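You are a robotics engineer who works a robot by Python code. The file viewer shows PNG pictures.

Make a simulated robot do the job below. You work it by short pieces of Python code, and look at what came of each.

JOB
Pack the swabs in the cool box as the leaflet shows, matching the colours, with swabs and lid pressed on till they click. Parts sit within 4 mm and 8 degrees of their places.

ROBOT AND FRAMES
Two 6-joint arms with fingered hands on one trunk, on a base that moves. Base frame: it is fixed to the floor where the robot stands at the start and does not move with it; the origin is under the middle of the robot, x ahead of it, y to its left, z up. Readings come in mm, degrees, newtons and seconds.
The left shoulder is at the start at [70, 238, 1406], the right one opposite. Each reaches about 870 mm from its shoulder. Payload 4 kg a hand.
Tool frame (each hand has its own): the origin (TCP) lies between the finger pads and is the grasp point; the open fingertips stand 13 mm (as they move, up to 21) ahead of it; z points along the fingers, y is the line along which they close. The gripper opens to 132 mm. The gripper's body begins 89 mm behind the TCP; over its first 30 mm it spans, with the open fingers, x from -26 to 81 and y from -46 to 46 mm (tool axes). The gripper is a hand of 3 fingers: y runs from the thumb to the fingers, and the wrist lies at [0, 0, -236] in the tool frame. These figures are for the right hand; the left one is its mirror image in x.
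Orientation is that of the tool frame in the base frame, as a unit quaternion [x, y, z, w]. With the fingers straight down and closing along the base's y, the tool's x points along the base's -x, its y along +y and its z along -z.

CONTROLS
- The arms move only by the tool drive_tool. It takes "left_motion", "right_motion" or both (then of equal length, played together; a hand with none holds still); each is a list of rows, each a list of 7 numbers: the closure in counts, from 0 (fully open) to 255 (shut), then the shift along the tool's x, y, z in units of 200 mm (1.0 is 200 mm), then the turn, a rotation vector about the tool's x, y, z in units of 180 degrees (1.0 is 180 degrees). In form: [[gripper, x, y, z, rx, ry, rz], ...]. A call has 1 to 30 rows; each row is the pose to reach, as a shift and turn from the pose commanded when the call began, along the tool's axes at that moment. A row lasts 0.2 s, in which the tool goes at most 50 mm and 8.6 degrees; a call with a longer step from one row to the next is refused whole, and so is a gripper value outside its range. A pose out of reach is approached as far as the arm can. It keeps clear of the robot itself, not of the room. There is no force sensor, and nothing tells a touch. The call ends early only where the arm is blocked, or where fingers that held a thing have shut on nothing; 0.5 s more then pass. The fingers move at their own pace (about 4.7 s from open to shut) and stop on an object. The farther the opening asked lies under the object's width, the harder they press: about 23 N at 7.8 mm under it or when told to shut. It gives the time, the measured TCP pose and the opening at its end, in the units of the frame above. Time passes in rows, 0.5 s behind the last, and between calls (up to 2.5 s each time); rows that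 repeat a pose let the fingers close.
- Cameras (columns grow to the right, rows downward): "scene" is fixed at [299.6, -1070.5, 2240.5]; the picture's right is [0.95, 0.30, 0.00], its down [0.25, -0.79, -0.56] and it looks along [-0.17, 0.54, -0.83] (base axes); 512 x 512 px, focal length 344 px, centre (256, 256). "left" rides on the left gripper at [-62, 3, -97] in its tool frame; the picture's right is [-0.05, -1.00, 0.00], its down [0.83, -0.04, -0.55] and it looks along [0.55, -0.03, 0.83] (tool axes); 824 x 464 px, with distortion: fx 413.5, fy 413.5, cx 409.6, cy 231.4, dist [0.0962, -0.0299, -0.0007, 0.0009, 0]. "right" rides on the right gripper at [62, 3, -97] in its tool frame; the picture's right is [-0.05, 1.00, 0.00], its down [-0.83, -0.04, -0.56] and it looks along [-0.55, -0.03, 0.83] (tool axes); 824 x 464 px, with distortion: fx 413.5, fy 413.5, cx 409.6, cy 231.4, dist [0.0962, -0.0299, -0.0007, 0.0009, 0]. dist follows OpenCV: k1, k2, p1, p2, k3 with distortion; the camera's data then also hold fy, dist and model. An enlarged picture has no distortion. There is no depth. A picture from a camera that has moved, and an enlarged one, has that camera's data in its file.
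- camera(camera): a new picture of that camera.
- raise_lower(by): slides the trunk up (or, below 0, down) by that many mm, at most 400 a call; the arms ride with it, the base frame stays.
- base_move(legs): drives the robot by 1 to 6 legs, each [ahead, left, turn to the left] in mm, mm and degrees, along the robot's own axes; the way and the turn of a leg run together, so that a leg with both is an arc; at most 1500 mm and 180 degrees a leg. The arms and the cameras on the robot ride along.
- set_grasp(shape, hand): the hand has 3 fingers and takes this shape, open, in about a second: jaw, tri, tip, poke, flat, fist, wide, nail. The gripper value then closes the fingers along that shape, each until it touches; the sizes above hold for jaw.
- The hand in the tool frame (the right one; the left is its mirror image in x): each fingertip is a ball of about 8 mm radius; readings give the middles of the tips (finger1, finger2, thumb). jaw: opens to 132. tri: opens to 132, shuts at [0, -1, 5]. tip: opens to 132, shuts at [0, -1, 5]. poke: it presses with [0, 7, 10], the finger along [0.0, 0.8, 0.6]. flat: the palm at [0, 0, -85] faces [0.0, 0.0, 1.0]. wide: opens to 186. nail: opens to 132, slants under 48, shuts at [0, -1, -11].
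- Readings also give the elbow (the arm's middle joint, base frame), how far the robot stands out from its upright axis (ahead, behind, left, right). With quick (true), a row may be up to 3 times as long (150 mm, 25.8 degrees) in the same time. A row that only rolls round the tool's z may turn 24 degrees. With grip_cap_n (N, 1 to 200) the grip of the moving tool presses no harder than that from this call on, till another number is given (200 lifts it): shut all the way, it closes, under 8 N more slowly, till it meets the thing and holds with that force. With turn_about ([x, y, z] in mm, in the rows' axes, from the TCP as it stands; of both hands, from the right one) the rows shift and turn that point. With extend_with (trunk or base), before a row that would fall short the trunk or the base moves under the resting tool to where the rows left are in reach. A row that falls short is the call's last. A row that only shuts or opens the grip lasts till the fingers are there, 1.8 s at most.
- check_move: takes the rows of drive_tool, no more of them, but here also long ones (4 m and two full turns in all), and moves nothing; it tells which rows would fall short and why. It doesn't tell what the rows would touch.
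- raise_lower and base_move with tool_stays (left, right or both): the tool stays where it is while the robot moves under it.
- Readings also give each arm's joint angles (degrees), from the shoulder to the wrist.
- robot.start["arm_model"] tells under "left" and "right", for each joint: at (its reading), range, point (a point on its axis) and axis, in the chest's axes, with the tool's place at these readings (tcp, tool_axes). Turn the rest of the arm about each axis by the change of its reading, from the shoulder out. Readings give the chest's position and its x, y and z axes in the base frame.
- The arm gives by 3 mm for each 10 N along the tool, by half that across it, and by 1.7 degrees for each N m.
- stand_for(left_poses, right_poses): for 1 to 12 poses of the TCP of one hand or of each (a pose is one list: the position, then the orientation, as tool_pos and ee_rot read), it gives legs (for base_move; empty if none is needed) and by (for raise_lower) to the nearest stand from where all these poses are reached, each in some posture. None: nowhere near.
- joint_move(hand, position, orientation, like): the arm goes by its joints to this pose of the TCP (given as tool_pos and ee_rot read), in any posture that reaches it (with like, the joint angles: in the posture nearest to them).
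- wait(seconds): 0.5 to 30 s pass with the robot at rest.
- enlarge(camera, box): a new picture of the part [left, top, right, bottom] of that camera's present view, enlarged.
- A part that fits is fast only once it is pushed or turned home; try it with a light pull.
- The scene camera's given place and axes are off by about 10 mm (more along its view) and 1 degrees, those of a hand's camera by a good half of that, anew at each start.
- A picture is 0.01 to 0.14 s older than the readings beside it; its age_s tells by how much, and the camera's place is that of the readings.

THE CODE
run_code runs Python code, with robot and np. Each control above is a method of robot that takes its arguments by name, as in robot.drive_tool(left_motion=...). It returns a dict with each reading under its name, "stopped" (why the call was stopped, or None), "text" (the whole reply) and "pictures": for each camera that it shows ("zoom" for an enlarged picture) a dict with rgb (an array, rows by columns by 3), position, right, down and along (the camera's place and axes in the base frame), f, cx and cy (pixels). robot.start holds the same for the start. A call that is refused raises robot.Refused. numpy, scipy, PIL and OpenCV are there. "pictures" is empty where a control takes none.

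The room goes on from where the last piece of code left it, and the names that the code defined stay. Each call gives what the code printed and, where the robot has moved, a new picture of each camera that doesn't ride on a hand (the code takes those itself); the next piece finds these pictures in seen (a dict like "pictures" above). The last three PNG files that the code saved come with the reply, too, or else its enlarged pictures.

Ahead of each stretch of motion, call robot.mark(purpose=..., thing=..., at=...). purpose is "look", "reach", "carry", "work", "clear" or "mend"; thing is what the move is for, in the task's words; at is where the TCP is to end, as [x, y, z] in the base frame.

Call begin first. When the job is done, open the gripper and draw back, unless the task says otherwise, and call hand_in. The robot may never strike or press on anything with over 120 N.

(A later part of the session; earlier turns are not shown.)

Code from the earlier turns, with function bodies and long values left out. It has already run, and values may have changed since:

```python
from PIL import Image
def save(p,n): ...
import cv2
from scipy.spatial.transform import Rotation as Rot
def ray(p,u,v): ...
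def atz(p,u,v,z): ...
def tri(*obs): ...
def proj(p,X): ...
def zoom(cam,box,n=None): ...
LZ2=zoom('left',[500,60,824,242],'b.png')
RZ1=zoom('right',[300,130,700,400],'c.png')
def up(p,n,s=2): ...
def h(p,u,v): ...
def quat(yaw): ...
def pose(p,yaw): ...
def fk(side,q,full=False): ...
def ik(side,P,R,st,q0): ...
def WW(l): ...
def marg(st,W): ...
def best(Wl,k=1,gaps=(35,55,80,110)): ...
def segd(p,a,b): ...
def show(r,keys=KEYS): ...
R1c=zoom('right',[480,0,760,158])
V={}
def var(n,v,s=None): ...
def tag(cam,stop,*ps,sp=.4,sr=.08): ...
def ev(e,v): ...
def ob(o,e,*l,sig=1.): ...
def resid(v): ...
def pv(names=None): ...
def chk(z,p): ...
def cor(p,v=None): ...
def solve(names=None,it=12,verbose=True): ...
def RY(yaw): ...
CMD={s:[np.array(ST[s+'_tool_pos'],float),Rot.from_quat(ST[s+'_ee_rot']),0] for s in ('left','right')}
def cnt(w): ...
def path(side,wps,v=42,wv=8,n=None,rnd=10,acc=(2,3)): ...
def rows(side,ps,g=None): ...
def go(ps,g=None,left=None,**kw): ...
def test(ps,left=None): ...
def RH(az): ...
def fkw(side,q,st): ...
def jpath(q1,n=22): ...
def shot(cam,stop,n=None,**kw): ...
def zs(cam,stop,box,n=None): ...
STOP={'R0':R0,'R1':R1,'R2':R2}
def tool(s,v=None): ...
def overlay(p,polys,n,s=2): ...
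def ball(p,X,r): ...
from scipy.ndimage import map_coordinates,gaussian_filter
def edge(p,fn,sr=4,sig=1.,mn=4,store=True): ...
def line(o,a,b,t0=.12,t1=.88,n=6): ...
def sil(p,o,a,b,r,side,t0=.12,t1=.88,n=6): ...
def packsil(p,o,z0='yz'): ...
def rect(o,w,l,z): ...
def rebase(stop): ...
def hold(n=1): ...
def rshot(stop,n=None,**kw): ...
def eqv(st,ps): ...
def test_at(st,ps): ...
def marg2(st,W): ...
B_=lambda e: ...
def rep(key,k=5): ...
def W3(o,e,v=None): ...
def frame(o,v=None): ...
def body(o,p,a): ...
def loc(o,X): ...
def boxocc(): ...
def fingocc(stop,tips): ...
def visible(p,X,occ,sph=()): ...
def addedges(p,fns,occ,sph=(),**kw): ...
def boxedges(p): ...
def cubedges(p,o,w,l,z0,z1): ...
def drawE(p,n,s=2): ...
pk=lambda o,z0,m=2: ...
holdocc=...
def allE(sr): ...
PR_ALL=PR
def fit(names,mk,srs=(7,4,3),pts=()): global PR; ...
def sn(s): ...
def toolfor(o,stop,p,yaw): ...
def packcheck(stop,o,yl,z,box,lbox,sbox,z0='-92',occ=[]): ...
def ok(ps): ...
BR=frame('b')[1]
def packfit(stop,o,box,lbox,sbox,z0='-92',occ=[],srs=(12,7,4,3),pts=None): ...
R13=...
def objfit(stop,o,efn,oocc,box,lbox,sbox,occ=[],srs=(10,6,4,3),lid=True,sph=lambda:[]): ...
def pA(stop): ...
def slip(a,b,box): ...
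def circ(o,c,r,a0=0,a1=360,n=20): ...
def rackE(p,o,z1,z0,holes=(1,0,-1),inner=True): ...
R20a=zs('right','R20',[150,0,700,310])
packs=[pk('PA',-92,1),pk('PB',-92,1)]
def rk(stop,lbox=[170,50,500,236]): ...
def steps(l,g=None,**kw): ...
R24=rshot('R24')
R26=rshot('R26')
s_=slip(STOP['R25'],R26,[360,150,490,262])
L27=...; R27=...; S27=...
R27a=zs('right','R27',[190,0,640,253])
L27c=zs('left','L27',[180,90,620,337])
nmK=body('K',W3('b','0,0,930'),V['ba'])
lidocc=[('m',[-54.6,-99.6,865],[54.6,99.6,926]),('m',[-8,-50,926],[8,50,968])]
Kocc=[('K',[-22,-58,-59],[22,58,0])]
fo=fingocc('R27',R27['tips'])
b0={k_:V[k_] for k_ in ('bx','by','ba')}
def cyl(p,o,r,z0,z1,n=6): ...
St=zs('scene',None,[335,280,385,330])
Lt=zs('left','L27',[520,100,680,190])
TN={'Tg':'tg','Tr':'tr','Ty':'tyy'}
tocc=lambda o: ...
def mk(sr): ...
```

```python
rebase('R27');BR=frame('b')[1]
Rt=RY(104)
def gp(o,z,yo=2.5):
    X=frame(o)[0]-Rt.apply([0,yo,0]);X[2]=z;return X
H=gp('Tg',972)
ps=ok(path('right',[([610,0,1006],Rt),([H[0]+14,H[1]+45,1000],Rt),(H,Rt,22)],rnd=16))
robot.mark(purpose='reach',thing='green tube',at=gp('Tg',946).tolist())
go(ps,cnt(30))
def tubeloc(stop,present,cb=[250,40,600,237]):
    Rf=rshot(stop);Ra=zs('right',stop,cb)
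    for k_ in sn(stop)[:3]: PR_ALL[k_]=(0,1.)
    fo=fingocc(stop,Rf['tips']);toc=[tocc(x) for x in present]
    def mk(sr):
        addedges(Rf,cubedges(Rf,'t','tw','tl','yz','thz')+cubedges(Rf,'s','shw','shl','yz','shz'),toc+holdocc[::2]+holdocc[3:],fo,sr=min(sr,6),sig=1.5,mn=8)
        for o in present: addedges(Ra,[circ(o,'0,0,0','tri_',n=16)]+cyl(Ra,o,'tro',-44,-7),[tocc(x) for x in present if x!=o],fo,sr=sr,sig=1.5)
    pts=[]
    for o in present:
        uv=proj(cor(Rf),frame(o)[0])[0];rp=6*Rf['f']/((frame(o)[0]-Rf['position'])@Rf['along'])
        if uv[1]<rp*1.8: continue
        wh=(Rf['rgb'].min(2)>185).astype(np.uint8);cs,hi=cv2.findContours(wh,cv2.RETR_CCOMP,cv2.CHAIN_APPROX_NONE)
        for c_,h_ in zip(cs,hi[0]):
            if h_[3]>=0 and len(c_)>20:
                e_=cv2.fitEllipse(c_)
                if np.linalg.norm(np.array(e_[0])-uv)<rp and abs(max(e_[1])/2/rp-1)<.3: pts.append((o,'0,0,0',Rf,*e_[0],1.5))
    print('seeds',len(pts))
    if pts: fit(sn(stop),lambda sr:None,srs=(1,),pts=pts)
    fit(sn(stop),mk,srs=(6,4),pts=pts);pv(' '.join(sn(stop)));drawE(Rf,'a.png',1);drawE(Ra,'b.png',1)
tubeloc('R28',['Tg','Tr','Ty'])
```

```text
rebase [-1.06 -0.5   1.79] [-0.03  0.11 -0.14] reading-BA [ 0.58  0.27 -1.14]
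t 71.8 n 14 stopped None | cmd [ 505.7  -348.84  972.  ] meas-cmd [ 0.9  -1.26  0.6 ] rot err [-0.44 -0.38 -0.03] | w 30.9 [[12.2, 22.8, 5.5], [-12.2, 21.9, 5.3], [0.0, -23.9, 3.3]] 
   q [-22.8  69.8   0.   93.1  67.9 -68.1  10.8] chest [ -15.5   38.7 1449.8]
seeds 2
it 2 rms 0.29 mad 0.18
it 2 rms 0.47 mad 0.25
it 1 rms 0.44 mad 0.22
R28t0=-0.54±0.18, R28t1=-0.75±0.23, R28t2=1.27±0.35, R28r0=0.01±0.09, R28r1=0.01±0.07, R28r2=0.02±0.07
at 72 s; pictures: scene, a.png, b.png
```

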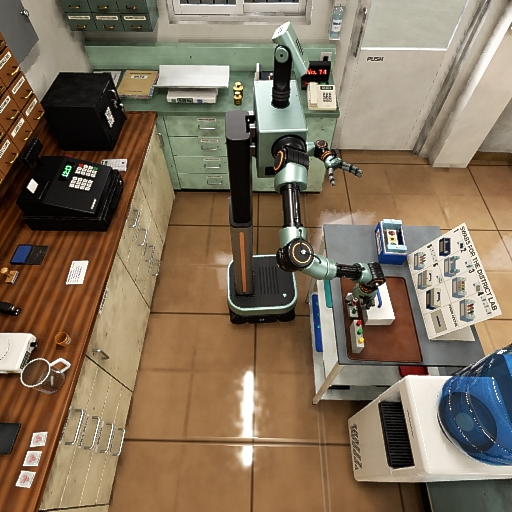

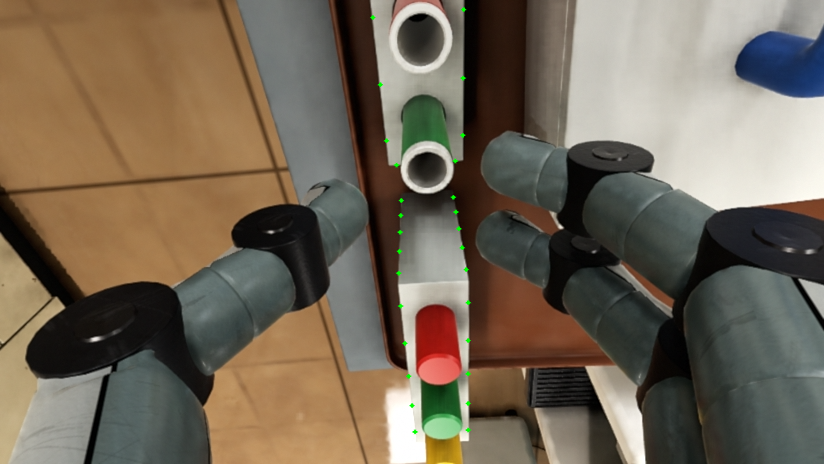

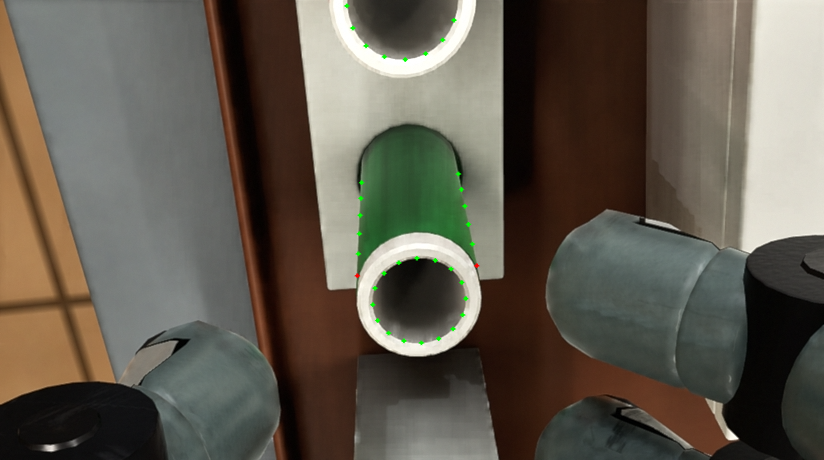

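```python
rebase('R28')
G=gp('Tg',944);ps=ok(path('right',[(G,Rt)],v=11,acc=(1,2)))
r=go(ps+[ps[-1]],[cnt(24)]*len(ps)+[255],grip_cap_n=9)
R29=rshot('R29','r.png');R29a=zs('right','R29',[300,110,560,256],'a.png')
```

```text
rebase [ 1.27 -1.32 -0.08] [-0.38 -0.43 -0.13] reading-BA [-0.37  0.06  0.68]
t 74.2 n 5 stopped None | cmd [ 505.7  -348.84  944.  ] meas-cmd [-0.8   0.74 -0.4 ] rot err [-0.04  0.32  0.06] | w 4.7 [[12.0, 10.9, 4.4], [-12.4, 11.5, 7.0], [0.9, -10.6, 4.0]] 
   q [-17.6  61.2   0.   88.7  61.7 -72.2   6.2] chest [ -15.5   38.7 1449.8]
at 74 s; pictures: scene, r.png, a.png
```

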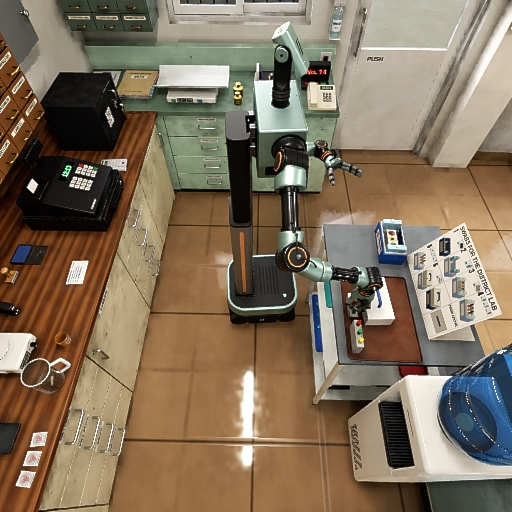

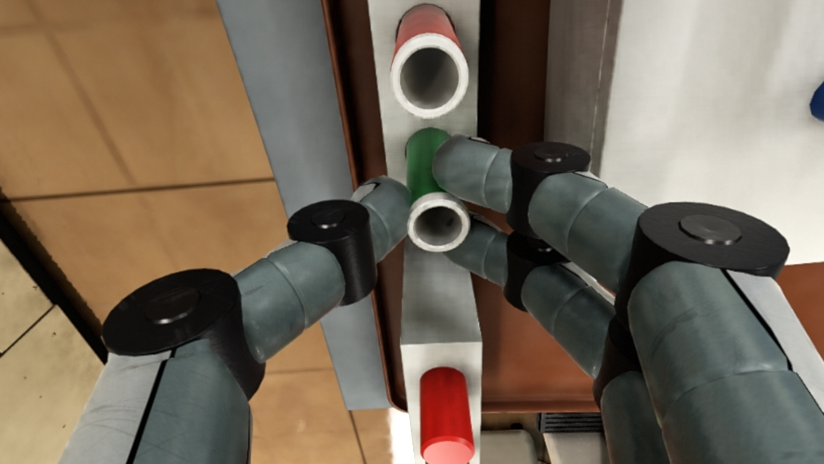

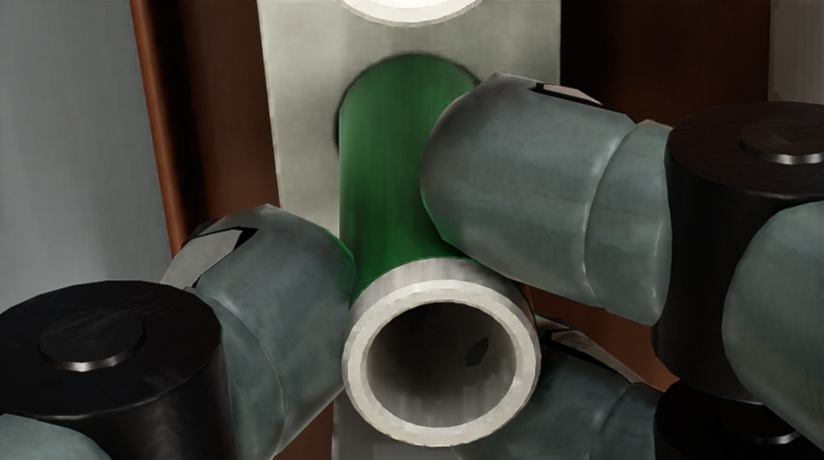

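```python
def carry(yl,zh,zl=42,zc=(1005,1013,1028,1032),yo=3.5):
    G=CMD['right'][0];T=W3('K',f'0,{yl},0')-Rt.apply([0,yo,0]);T[2]=zh
    v1=W3('b',f'-85,{min(yl,0)-2},{zc[2]}');v2=T+BR@[-6,0,0];v2[2]=zc[3]
    ps=path('right',[(G+[0,0,zl],None,14),([G[0]-3,G[1]+18,zc[0]],Rt,30),([512,-180,zc[1]],Rt),(v1,Rt),(v2,Rt,32),(T,Rt,12)],rnd=9,acc=(1,2))
    return ok(ps)
ps=carry(-36,1015)
robot.mark(purpose='carry',thing='green tube',at=[*ps[-1][0][:2],950])
go(ps)
R30=rshot('R30','r.png');shot('left','L30',sp=1,sr=.12);L30=zs('left','L30',[240,70,440,210],'l.png');S30=zs('scene',None,[365,205,425,265],'a.png')
```

```text
t 78.8 n 18 stopped None | cmd [ 624.8    39.66 1015.  ] meas-cmd [-1.8   1.54 -0.7 ] rot err [-0.04  0.32  0.06] | w 5.1 [[12.4, 8.7, 4.7], [-11.1, 11.2, 5.0], [0.9, -10.6, 4.0]] 
   q [  36.    -0.5    0.    67.2   -0.3 -103.6    7.7] chest [ -16.6   39.6 1450.4]
at 79 s; pictures: scene, r.png, l.png, a.png
```

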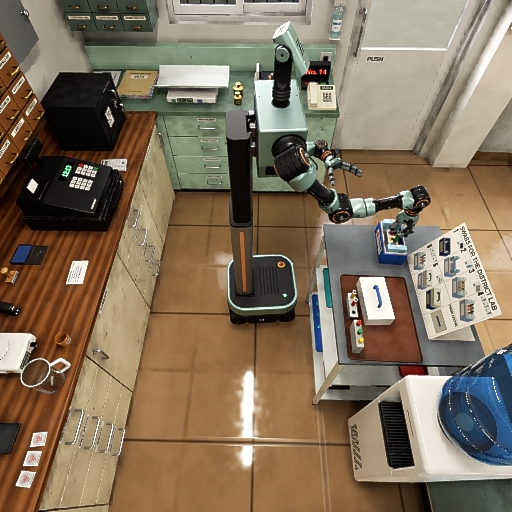

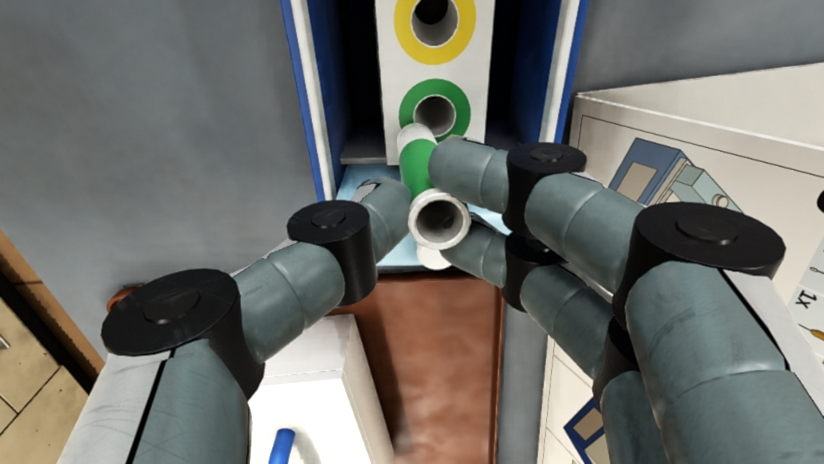

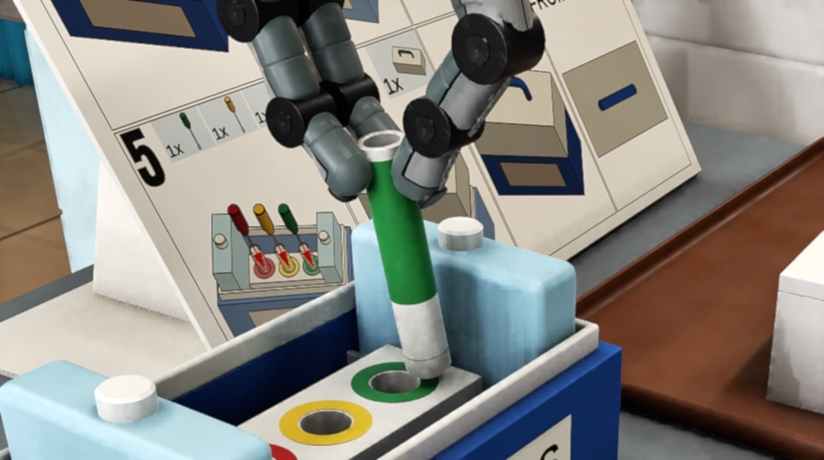

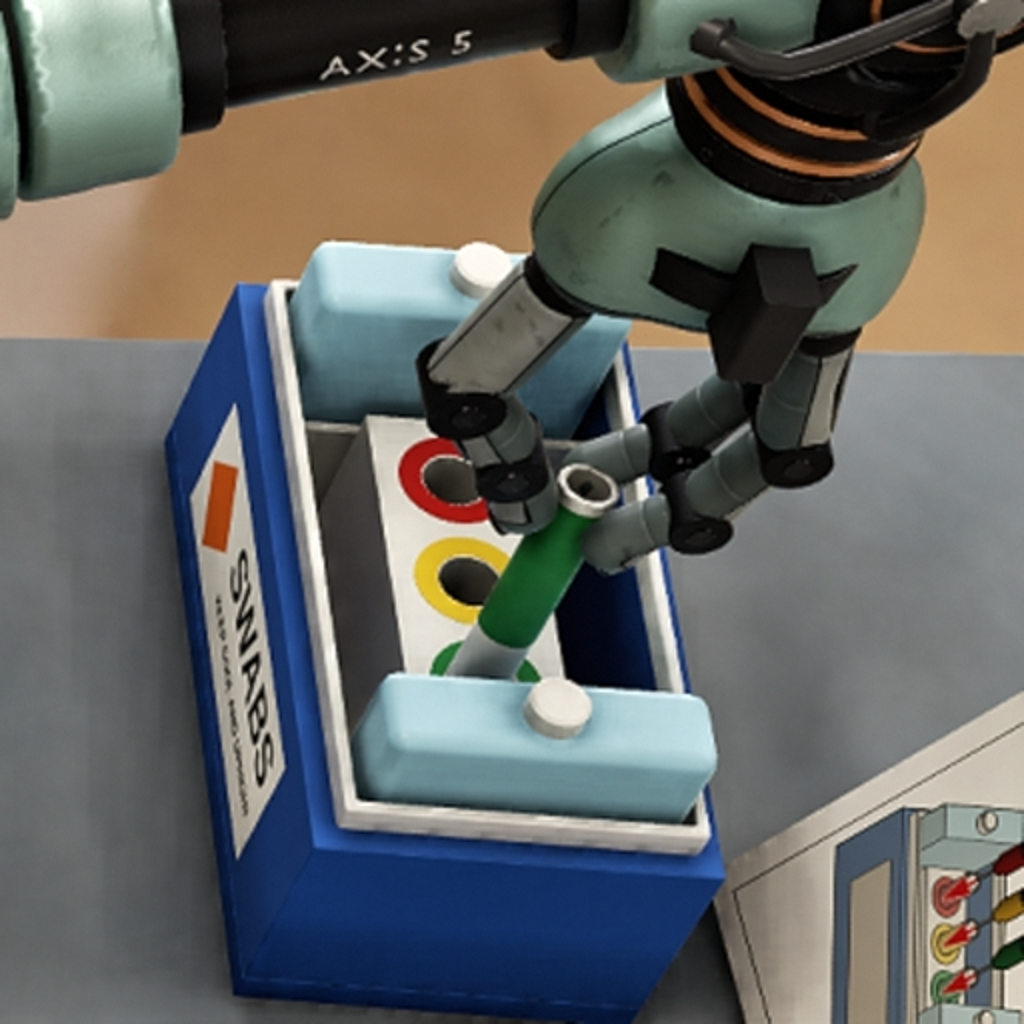

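```python
var('tlen',80);var('tband',57)
def tubeE(p,o='HT'):
    C=loc(o,cor(p)['position']);a=np.degrees(np.arctan2(C[1],C[0]))
    return cyl(p,o,'tro',-73,-16,10)+[circ(o,'0,0,0','tri_',n=14),circ(o,'0,0,-tband','tro',a-55,a+55,7)]
def heldfit(stop,o,efn,lbox,seeds=None,occ=[],extra=[],srs=(9,5,3),oocc=None,refE=None):
    ls='L'+stop[1:];Rf=rshot(stop);Ra=zs('right',stop,[200,20,660,279]);shot('left',ls,sp=1,sr=.12);Lb=zs('left',ls,lbox);Lc=zs('left',ls,[180,90,620,337]);Sz=zs('scene',None,[365,205,425,265])
    for k_ in sn(stop)[:3]: PR_ALL[k_]=(0,1.)
    fo=fingocc(stop,Rf['tips']);fo2=[(c_,r_-2.5) for c_,r_ in fo];nm=[o+k_ for k_ in ('x','y','_z','_u','_w')]+extra;oo=oocc or [tocc(o)]
    def mk0(sr):
        for p in (Rf,Lb,Lc): addedges(p,boxedges(p),boxocc()+packs+Kocc+oo+occ,fo,sr=min(sr,5),sig=1.2)
        for p in (Ra,Lb): addedges(p,rackE(p,'K','0','yz-kz',inner=False),boxocc()+packs+oo+occ,fo,sr=sr,sig=1.2)
        addedges(Lc,cubedges(Lc,'m','lw','ll','yz','lz'),lidocc[1:]+packs,fo,sr=min(sr,5),mn=8,sig=1.2)
    fit(sn(stop)+sn(ls),mk0,srs=(8,4))
    PR_ALL[o+'_u']=(V[o+'_u'],4);PR_ALL[o+'_w']=(V[o+'_w'],4)
    if seeds:
        D=dict(R=Rf,L=Lb,S=Sz,Ra=Ra);fit(nm[:5],lambda sr:None,srs=(1,),pts=[(o,e,D[k_],u,v,2) for e,k_,u,v in seeds])
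    elif o in INH:
        tp,tR=tool(stop);setbody(o,tp+tR@INH[o][0],tR@INH[o][1])
    def mk(sr):
        for p in (Ra,Lb,Sz): addedges(p,efn(p),boxocc()+packs+occ+Kocc,fo2,sr=sr,sig=1.2)
    fit(nm,mk,srs=srs[:-1]);fit(nm+sn(stop)+sn(ls),lambda sr:(mk0(sr),mk(sr)),srs=srs[-1:])
    tp,tR=tool(stop);op,oR=frame(o);INH[o]=((op-tp)@tR,oR[:,2]@tR)
    print('top in rack',loc('K',op),'axis tilt deg',np.degrees(oR[:,2]@frame('K')[1])[:2],'in hand',INH[o][0],np.degrees(INH[o][1][:2]),'tool-cmd',(tp-CMD['right'][0])@BR,[V[e] for e in extra])
    drawE(Ra,'a.png',1);drawE(Lb,'b.png',1);drawE(Sz,'c.png',1);return Rf,Ra,Lb,Sz
INH={}
def setbody(o,p,ax):
    body(o,p,V['ba']);a=ax@BR;V[o+'_w']=np.degrees(np.arcsin(a[0]));V[o+'_u']=-np.degrees(np.arcsin(a[1]))
_s=solve
def solve(names=None,it=12,verbose=True):
    import io,contextlib
    with contextlib.redirect_stdout(io.StringIO()) as f: _s(names,it,verbose)
    global LASTFIT;LASTFIT=f.getvalue().strip()
body('HT',W3('K','0,-36,90'),V['ba'])
_=heldfit('R30','HT',tubeE,[240,70,440,210],seeds=[('0,0,0','R',439,219),('0,0,0','L',381,139),('0,0,0','S',294,243),('0,0,-80','L',429,372),('0,0,-76','R',416.5,140)],extra=['tband']);print(LASTFIT,loc('K',W3('HT','0,0,-80')))
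```

```text
top in rack [ -1.94 -34.36  88.17] axis tilt deg [4.42 7.25] in hand [-0.2   3.79 -4.05] [7.27 4.31] tool-cmd [-1.91  1.75  0.  ] [np.float64(55.07976424437416)]
it 2 rms 0.5 mad 0.17 [ -8.12 -44.49   9.05]
at 79 s; pictures: a.png, b.png, c.png
```

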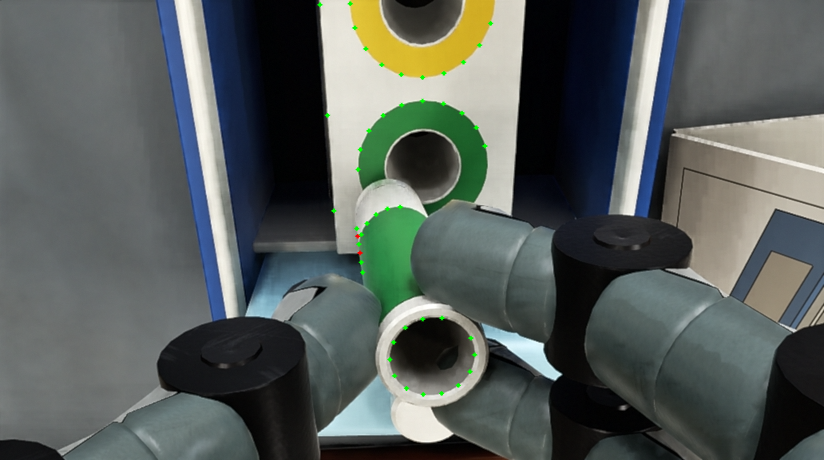

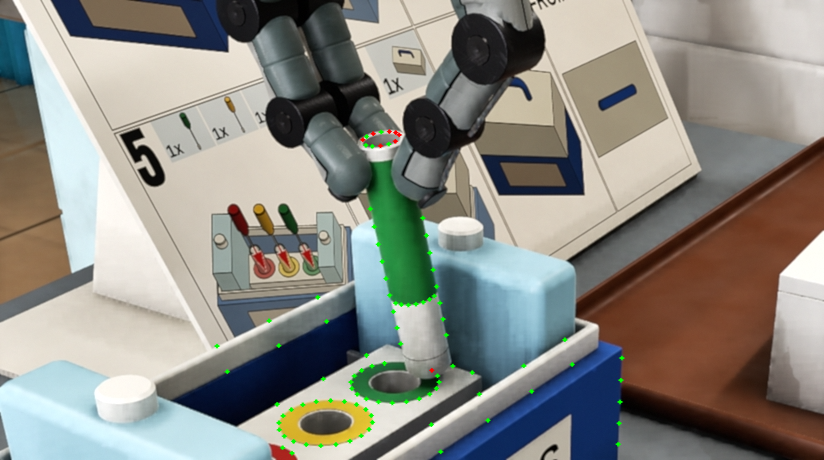

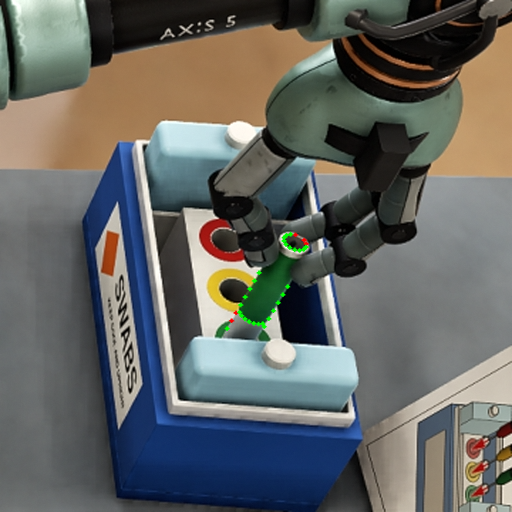

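```python
def aim(o,stop,p,ax=(0,0,1)):
    tp,tR=tool(stop);op,oR=frame(o);c_=np.cross(oR[:,2],ax);D=Rot.from_rotvec(c_/max(np.linalg.norm(c_),1e-9)*np.arcsin(np.linalg.norm(c_)))
    return np.array(p)+D.apply(tp-op),D*Rot.from_matrix(tR)
rebase('R30');T,RT=aim('HT','R30',W3('K','0,-36,82.5'))
go(ok(path('right',[(T,RT)],n=4,acc=(1,2))))
_=heldfit('R31','HT',tubeE,[240,70,440,210]);print(LASTFIT,loc('K',W3('HT','0,0,-80')))
```

```text
rebase [-2.24  1.29  0.  ] [ 0.06  0.53 -0.02] reading-BA [ 0.44  0.26 -0.7 ]
t 79.9 n 4 stopped None | cmd [ 625.     40.36 1009.08] meas-cmd [-0.2  -0.76  1.12] rot err [-0.03 -0.45  0.53] | w 5.1 [[12.4, 8.7, 4.7], [-11.1, 11.2, 5.0], [0.9, -10.6, 4.0]] 
   q [ 31.3   3.2   0.   73.5   9.5 -99.3   7.4] chest [ -16.7   39.3 1450.4]
top in rack [ -0.13 -36.72  83.43] axis tilt deg [-0.47  0.22] in hand [-0.13  3.77 -4.14] [7.42 4.32] tool-cmd [-0.09 -0.8   0.82] []
it 1 rms 0.42 mad 0.18 [  0.53 -37.02   3.43]
at 80 s; pictures: scene, a.png, b.png, c.png
```

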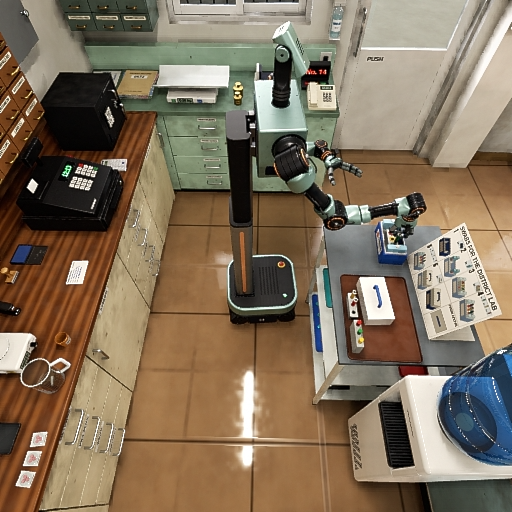

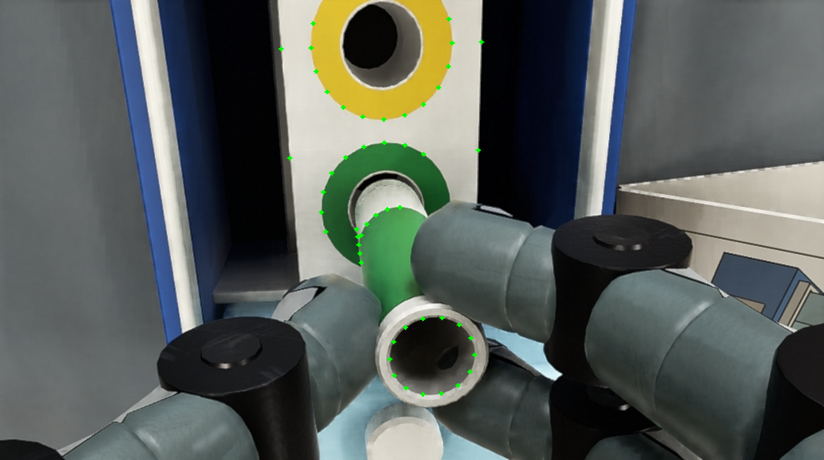

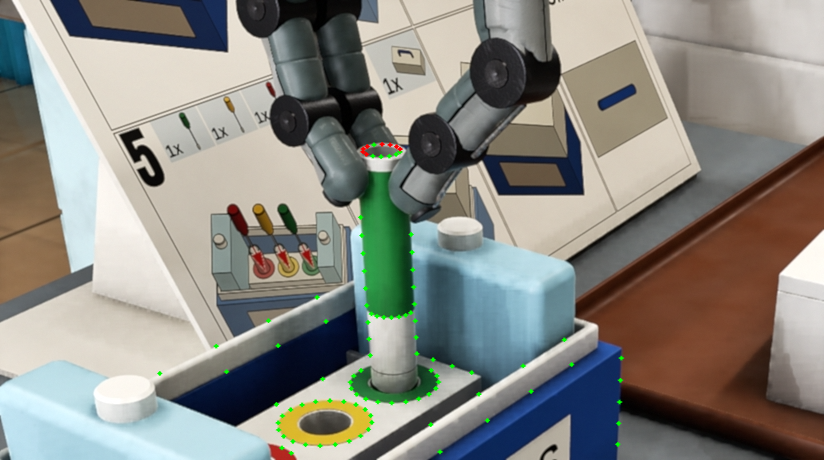

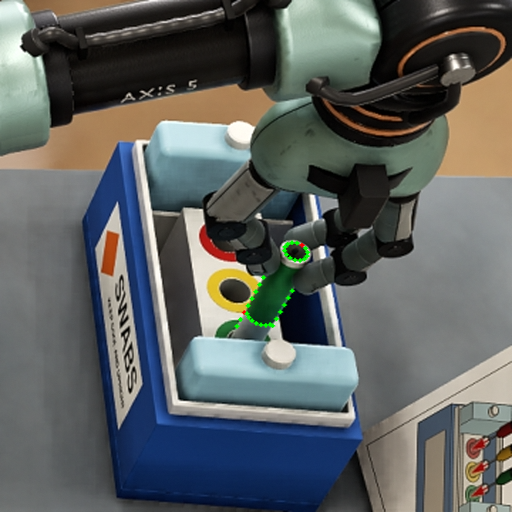

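```python
def insert_tube(stop,yl,nxt,ztop=25.5):
    b=loc('K',W3('HT','0,0,-80'));t=loc('K',W3('HT','0,0,0'));e=np.array([0,yl,0])-b;e2=np.array([0,yl,0])-t
    steps([[e[0]*.9,e[1]*.9,-.5],[e[0],e[1],-b[2]],[e[0],e[1],-b[2]-3.5],[e[0],e[1],-b[2]-7.5],[e[0],e[1],-b[2]-12]])
    s_=slip(STOP[stop],rshot(nxt),[412,192,468,248]);print('slip',s_)
    if max(abs(s_[0]),abs(s_[1]))<=3:
        d=BR@[e2[0]-e[0],e2[1]-e[1],ztop-68];go(ok(path('right',[(CMD['right'][0]+d,None)],v=10,acc=(1,2))))
    Rf=rshot(nxt,'r.png');print('slip',slip(STOP[stop],Rf,[412,192,468,248]));zoom('left',[240,90,440,230],'l.png')
insert_tube('R31',-36,'R32')
```

```text
t 81.2 n 5 stopped None | cmd [624.27  41.24 993.64] meas-cmd [0.63 0.06 0.66] rot err [-0.03 -0.45  0.53] | w 5.1 [[11.9, 10.2, 4.1], [-11.1, 11.2, 5.0], [0.9, -10.6, 4.0]] 
   q [ 30.9   2.9   0.   71.3   9.2 -96.7   7.1] chest [ -16.6   39.5 1450.4]
slip (1, -1, 0.99)
t 82.8 n 6 stopped None | cmd [624.97  41.09 951.14] meas-cmd [-0.27 -0.79  3.36] rot err [-0.12 -0.38  0.54] | w 5.2 [[11.9, 10.2, 4.1], [-11.1, 11.2, 5.0], [0.9, -10.6, 4.0]] 
   q [ 30.7   2.7   0.   64.2   8.9 -89.4   6. ] chest [ -18.3   39.7 1451.6]
slip (2, 0, 0.98)
at 83 s; pictures: scene, r.png, l.png
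```

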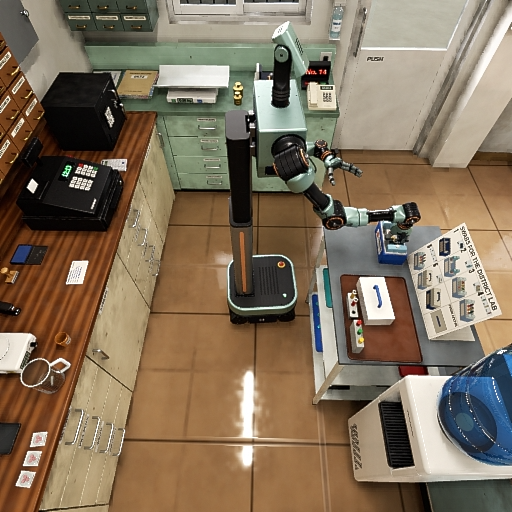

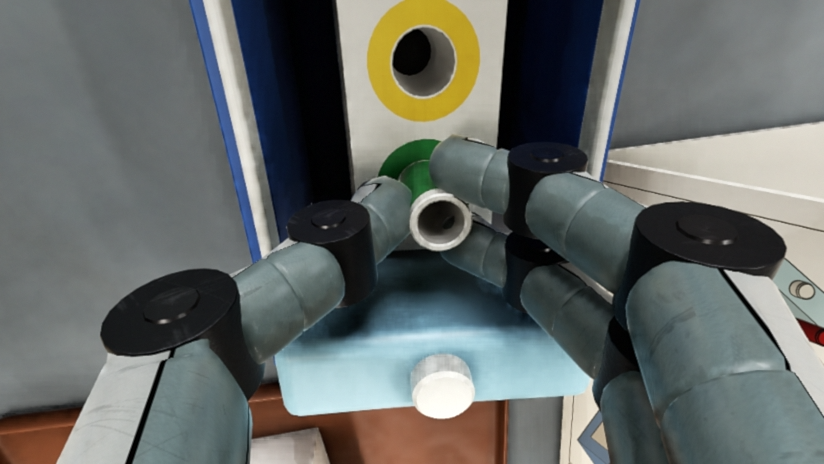

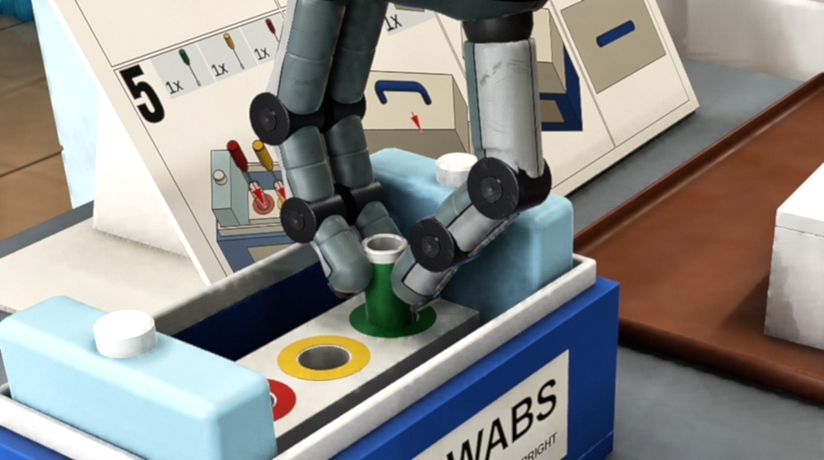

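```python
def release(thing,w=24,z=1000):
    T=CMD['right'][0].copy();U=T.copy();U[2]=z
    robot.mark(purpose='clear',thing=thing,at=U.tolist())
    go(hold()+ok(path('right',[(T+[0,0,22],None),(U,Rt)],v=20,acc=(1,1),rnd=3)),cnt(w))
def seatfit(stop,tubes,extraocc=[]):
    ls='L'+stop[1:];Rf=rshot(stop);Ra=zs('right',stop,[170,0,690,293]);shot('left',ls,sp=1,sr=.12);Lb=zs('left',ls,[220,110,420,223]);Lc=zs('left',ls,[180,90,620,337]);Sz=zs('scene',None,[365,205,425,265])
    for k_ in sn(stop)[:3]: PR_ALL[k_]=(0,1.)
    fo=fingocc(stop,Rf['tips']);oo=[tocc(o) for o in tubes]+extraocc
    def mk0(sr):
        for p in (Rf,Lb,Lc,Sz): addedges(p,boxedges(p),boxocc()+packs+Kocc+oo,fo,sr=min(sr,5),sig=1.2)
        for p in (Ra,Lb,Sz): addedges(p,rackE(p,'K','0','yz-kz',inner=False),boxocc()+packs+oo,fo,sr=sr,sig=1.2)
        addedges(Lc,cubedges(Lc,'m','lw','ll','yz','lz'),lidocc[1:]+packs,fo,sr=min(sr,5),mn=8,sig=1.2)
    fit(sn(stop)+sn(ls),mk0,srs=(8,4));fit(sn(stop)+sn(ls)+'Kx Ky Ka bx by ba'.split(),mk0,srs=(3,));print(LASTFIT);pv('Kx Ky Ka bx by ba')
    for o in tubes:
        def mk(sr):
            for p in (Ra,Lb,Sz): addedges(p,cyl(p,o,'tro',-19,-6,4)+([circ(o,'0,0,0','tri_',n=14)] if p is not Lb else []),boxocc()+packs+Kocc+[tocc(x) for x in tubes if x!=o]+extraocc,fo,sr=sr,sig=1.2)
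        best=[];z0=V[o+'_z']
        for dz in np.arange(-6,6.1,1):
            V[o+'_z']=z0+dz;sc=0
            for p in (Ra,Sz):
                f=lambda r_:map_coordinates(p['rgb'].min(2).astype(float),proj(cor(p),circ(o,'0,0,0',r_)(V)).T[::-1],order=1).mean()
                sc+=f('7')-f('5')
            best.append((sc,z0+dz))
        V[o+'_z']=max(best)[1]
        fit([o+'x',o+'y',o+'_z'],mk,srs=(5,3));print(o,loc('K',frame(o)[0]),LASTFIT)
    drawE(Ra,'a.png',1);drawE(Lb,'b.png',1);drawE(Sz,'c.png',1)
release('green tube')
body('Ug',W3('K','0,-36,24'),V['ba']);seatfit('R33',['Ug'])
```

```text
t 84.9 n 4 stopped None | cmd [ 624.97   41.09 1000.  ] meas-cmd [ 0.13  0.41 -0.2 ] rot err [-0.12 -0.34  0.54] | w 24.2 [[12.0, 19.8, 6.1], [-11.4, 19.3, 5.3], [0.4, -21.0, 3.2]] 
   q [  35.6   -0.6    0.    65.2   -0.8 -100.4    7.1] chest [ -15.9   40.5 1450.5]
it 1 rms 0.36 mad 0.16
Kx=620.25±0.11, Ky=75.56±0.18, Ka=12.81±0.14, bx=619.36±0.09, by=75.58±0.16, ba=12.72±0.08
Ug [  0.06 -35.79  28.56] it 1 rms 0.54 mad 0.2
at 85 s; pictures: scene, a.png, b.png, c.png
```

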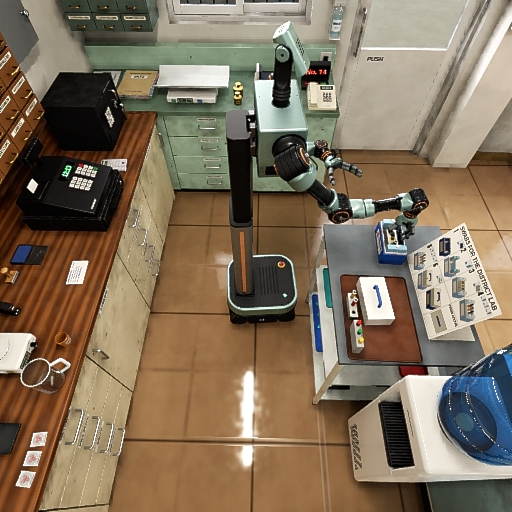

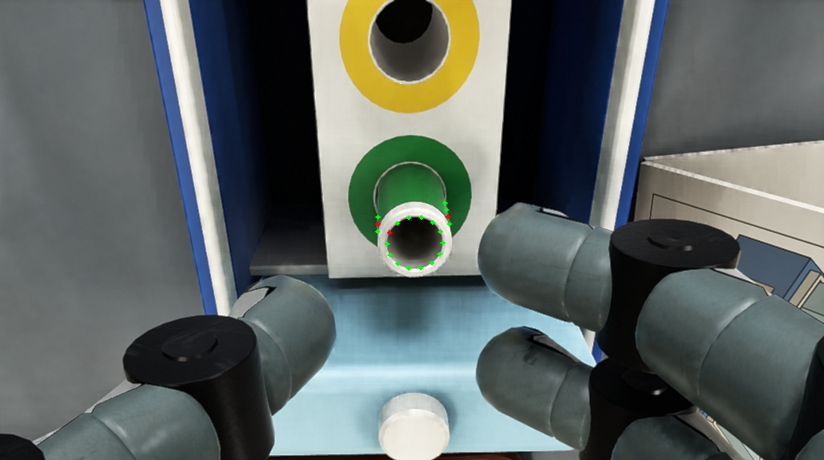

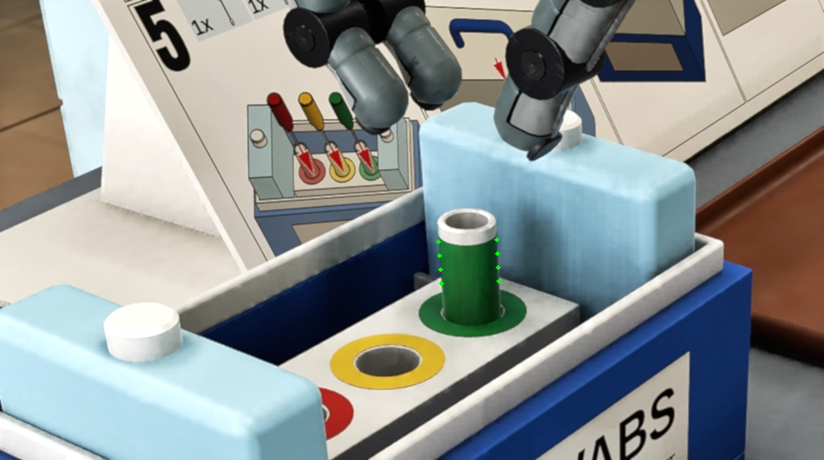

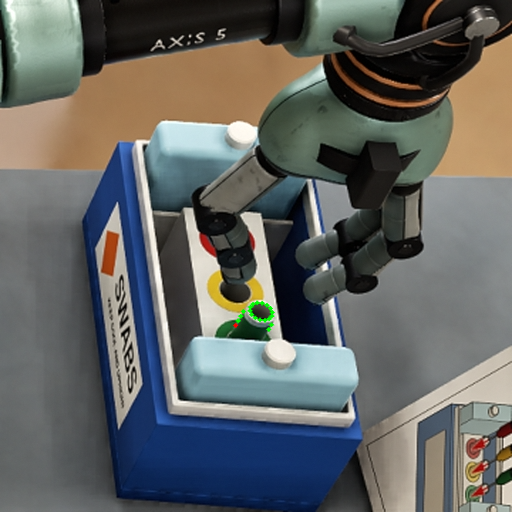

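```python
tp,tR=tool('R30');setbody('X30',tp+tR@INH['HT'][0],tR@INH['HT'][1])
im=[circ('X30',f'0,0,{z}',str(r_),n=30)(V) for z,r_ in ((-80,6),(-84,6))]
overlay(L30,im,'t.png',5);Image.open('t.png').crop((1800,1450,2500,2050)).save('a.png')
var('hd',54);var('hbr',8.7)
Ra31=_[1]
def mk(sr):
    edge(R20a,circ('k','0,kp,kz-hd','hbr',215,325,9),sr=sr);edge(Ra31,circ('K','0,0,-hd','hbr',-100,40,11),sr=sr);edge(R27a,circ('K','0,kp,-hd','hbr',230,335,9),sr=sr)
fit(['hd','hbr'],mk,srs=(6,4));pv('hd hbr');print(LASTFIT);drawE(Ra31,'b.png',1)
```

```text
hd=57.07±1.91, hbr=8.59±0.22
it 1 rms 0.25 mad 0.15
at 85 s; pictures: a.png, b.png
```

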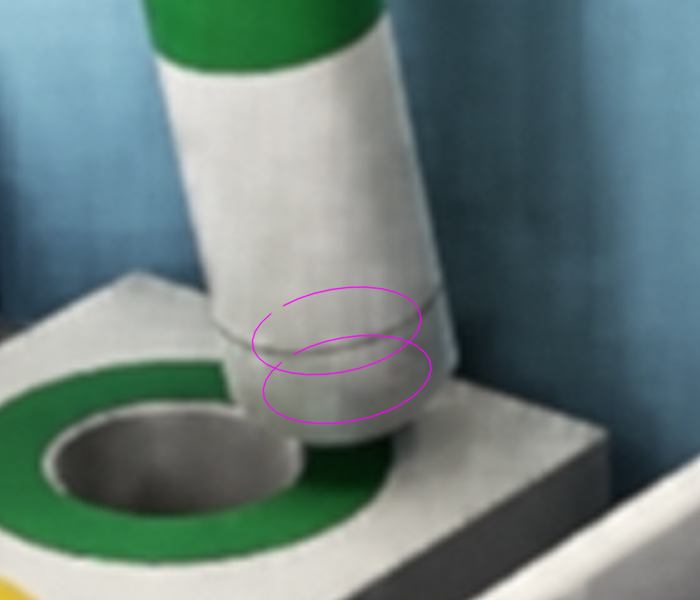

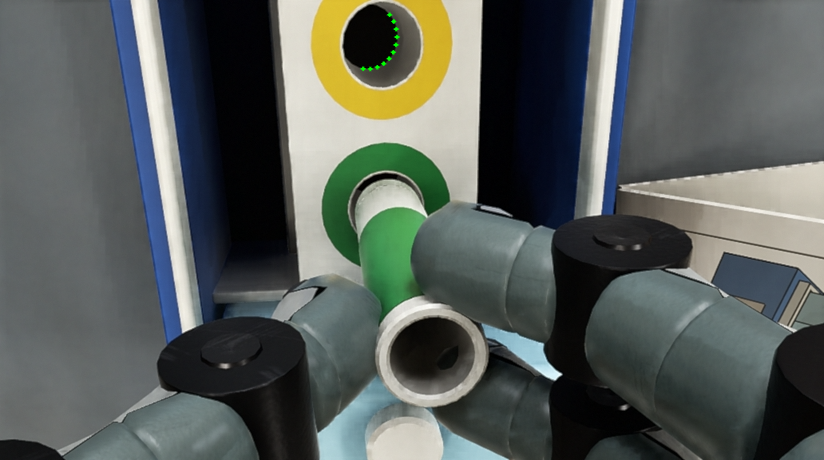

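```python
tocc=lambda o:(o,[-8.5,-8.5,-85],[8.5,8.5,.5])
def carry(yl,zh,zl=54,zc=(1014,1020,1037,1041),yo=3.7):
    G=CMD['right'][0];T=W3('K',f'0,{yl},0')-Rt.apply([0,yo,0]);T[2]=zh
    v1=W3('b',f'-85,{max(yl-20,-38)},{zc[2]}');v2=T+BR@[-4,0,0];v2[2]=zc[3]
    return ok(path('right',[(G+[0,0,zl],None,15),([G[0]-1,G[1]+18,zc[0]],Rt,30),([512,-180,zc[1]],Rt),(v1,Rt),(v2,Rt,32),(T,Rt,12)],rnd=8,acc=(1,2)))
def totube(o,thing):
    H=gp(o,972);ps=ok(path('right',[([605,-20,1006],Rt),([H[0]+14,H[1]+45,1000],Rt),(H,Rt,22)],rnd=16))
    robot.mark(purpose='reach',thing=thing,at=gp(o,944).tolist());go(ps,cnt(30))
rebase('R33');totube('Ty','yellow tube');tubeloc('R34',['Tr','Ty'])
```

```text
rebase [ 0.09  0.72 -0.39] [-0.15 -0.27  0.39] reading-BA [ 0.04 -0.31  0.19]
t 87.9 n 12 stopped None | cmd [ 487.06 -279.52  972.  ] meas-cmd [-0.76  0.12 -2.3 ] rot err [ 0.3   0.2  -0.03] | w 29.6 [[11.8, 23.4, 5.6], [-12.2, 23.1, 5.3], [0.4, -24.4, 2.9]] 
   q [-18.   59.5   0.  102.3  57.  -78.6  18.2] chest [ -16.6   39.  1450.2]
seeds 1
R34t0=-1.10±0.19, R34t1=0.60±0.19, R34t2=-0.28±0.40, R34r0=-0.09±0.07, R34r1=-0.06±0.07, R34r2=0.06±0.07
at 88 s; pictures: scene, a.png, b.png
```

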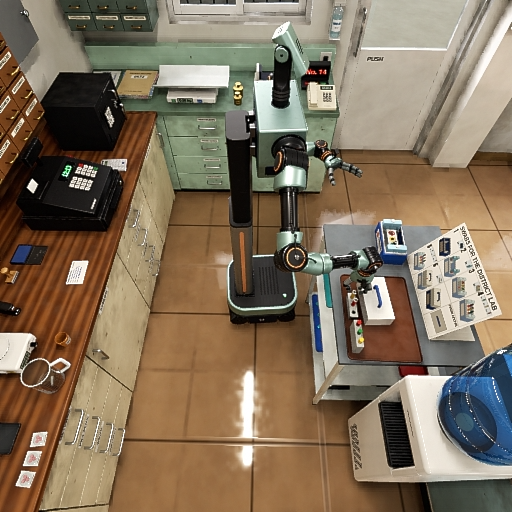

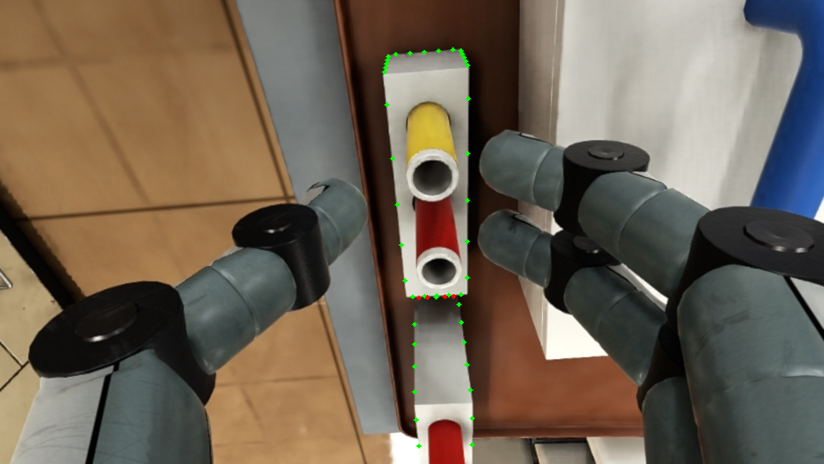

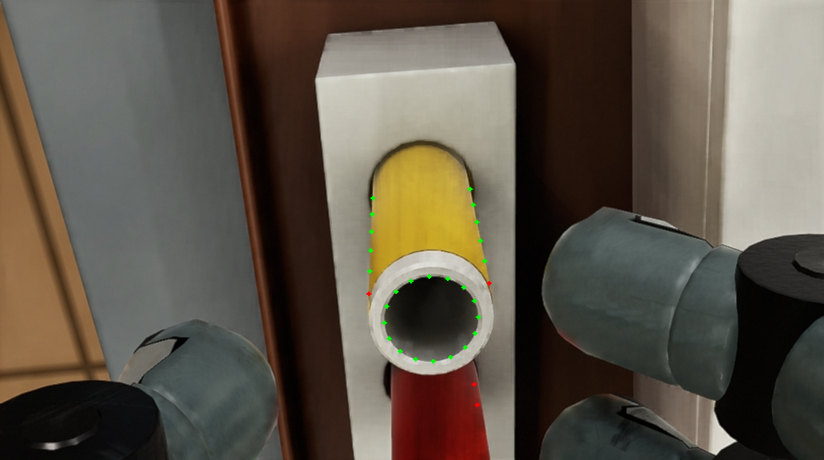

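```python
def grab(o,stop,z=944,yo=3.3,cap=9):
    rebase(stop);ps=ok(path('right',[(gp(o,z,yo),Rt)],v=11,acc=(1,2)))
    r=go(ps+[ps[-1]],[cnt(24)]*len(ps)+[255],grip_cap_n=cap);assert 1.5<r['right_width']<11;return r
def cmask(p,col):
    hsv=cv2.cvtColor(p['rgb'],cv2.COLOR_RGB2HSV);H_,S_,V_=[hsv[...,i].astype(int) for i in range(3)]
    hh={'y':(H_>17)&(H_<33),'r':(H_<7)|(H_>172),'g':(H_>55)&(H_<80)}[col];return (hh&(S_>110)&(V_>40)).astype(float)
def coarse(stop,col,o='HT',top=(0,3.7,-5),zr=(-54,-15)):
    Rf=rshot(stop);ls='L'+stop[1:];shot('left',ls,sp=1,sr=.12);ps=[zs('left',ls,[220,60,440,220]),zs('scene',None,[365,200,425,260])];ms=[gaussian_filter(cmask(p,col),4) for p in ps];cs=[cor(p) for p in ps]
    tp,tR=tool(stop);X0=tp+tR@top;best=[]
    for a in np.arange(-14,14.1,1):
        for b in np.arange(-14,14.1,1):
            ax=np.array([np.radians(a),np.radians(b),-1]);ax/=np.linalg.norm(ax);X=X0+np.linspace(*zr,8)[:,None]*(tR@ax)
            X=np.concatenate([X+d for d in ([5,0,0],[-5,0,0],[0,5,0],[0,-5,0])])
            best.append((sum(map_coordinates(m,proj(c_,X).T[::-1],order=1).mean() for m,c_ in zip(ms,cs)),a,b))
    s_,a,b=max(best);ax=np.array([np.radians(a),np.radians(b),-1]);INH[o]=(np.array(top,float),ax/np.linalg.norm(ax));print('coarse',s_,a,b);setbody(o,X0,tR@INH[o][1])
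grab('Ty','R34');R35=rshot('R35')
ps=carry(0,1021);robot.mark(purpose='carry',thing='yellow tube',at=[*ps[-1][0][:2],955]);go(ps)
coarse('R36','y');_=heldfit('R36','HT',tubeE,[220,70,420,215]);print(LASTFIT,loc('K',W3('HT','0,0,-85')))
```

```text
rebase [-0.28 -0.3  -1.93] [ 0.14  0.21 -0.13] reading-BA [-0.48  0.42 -0.37]
t 90.6 n 5 stopped None | cmd [ 486.29 -279.72  944.  ] meas-cmd [1.61 0.12 3.5 ] rot err [-0.12 -0.34 -0.03] | w 6.6 [[11.7, 12.6, 5.4], [-12.2, 10.5, 4.7], [0.0, -10.6, 4.4]] 
   q [-16.4  53.9   0.   99.2  51.8 -78.9  15. ] chest [ -16.7   39.1 1450.2]
right hand would fall short: row 10, 11, 12 (row 10: joint 5 at its end (1 is at the shoulder); short by 34.0 mm and 0.0 degrees; another posture of the arm reaches the last pose; with extend_with the robot looks for a place from which the rows are in reach)
right fingertips at the last pose, as now bent (base frame): [[626.0, 89.0, 1019.0], [629.0, 65.0, 1020.0], [606.0, 72.0, 1019.0]]
Traceback (most recent call last):
  File "code67", line 18, in <module>
    ps=carry(0,1021);robot.mark(purpose='carry',thing='yellow tube',at=[*ps[-1][0][:2],955]);go(ps)
  File "code66", line 6, in carry
    return ok(path('right',[(G+[0,0,zl],None,15),([G[0]-1,G[1]+18,zc[0]],Rt,30),([512,-180,zc[1]],Rt),(v1,Rt),(v2,Rt,32),(T,Rt,12)],rnd=8,acc=(1,2)))
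  File "code36", line 4, in ok
    if not t.startswith('every row'): print(t);raise RuntimeError('reach')
                                               ^^^^^^^^^^^^^^^^^^^^^^^^^^^
RuntimeError: reach
at 91 s; pictures: scene
```

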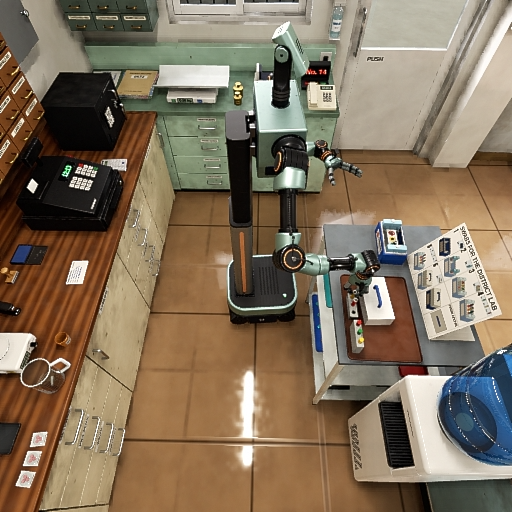

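```python
def carry(yl,zh,zl=54,zc=(1014,1018,1018,1036,1040),yo=3.7,chk=True):
    G=CMD['right'][0];T=W3('K',f'0,{yl},0')-Rt.apply([0,yo,0]);T[2]=zh
    v1=W3('b',f'-68,{max(yl-25,-38)},{zc[3]}');v2=T+BR@[-4,0,0];v2[2]=zc[4]
    ps=path('right',[(G+[0,0,zl],None,15),([G[0]+1,G[1]+18,zc[0]],Rt,30),([525,-180,zc[1]],Rt),([555,-60,zc[2]],Rt),(v1,Rt),(v2,Rt,32),(T,Rt,12)],rnd=8,acc=(1,2))
    return ok(ps) if chk else ps
ps=carry(0,1021);robot.mark(purpose='carry',thing='yellow tube',at=[*ps[-1][0][:2],955]);go(ps)
coarse('R36','y');_=heldfit('R36','HT',tubeE,[220,70,420,215]);print(LASTFIT,loc('K',W3('HT','0,0,-85')))
```

```text
t 95.2 n 17 stopped None | cmd [ 616.66   74.67 1021.  ] meas-cmd [-0.76  0.53  2.4 ] rot err [ 0.09 -0.07 -0.03] | w 7.1 [[12.3, 12.3, 4.9], [-12.0, 9.8, 5.0], [-0.1, -10.1, 3.2]] 
   q [  37.3   -4.7    0.    66.6   -3.9 -103.6    9.3] chest [ -16.6   41.1 1450.3]
coarse 1.806298892928631 2.0 3.0
top in rack [-0.76  0.26 96.91] axis tilt deg [3.05 0.21] in hand [ 0.24  3.84 -3.74] [0.1  3.44] tool-cmd [-0.49 -0.07  3.03] []
it 3 rms 0.54 mad 0.17 [-5.29 -0.05 12.03]
at 95 s; pictures: scene, a.png, b.png, c.png
```

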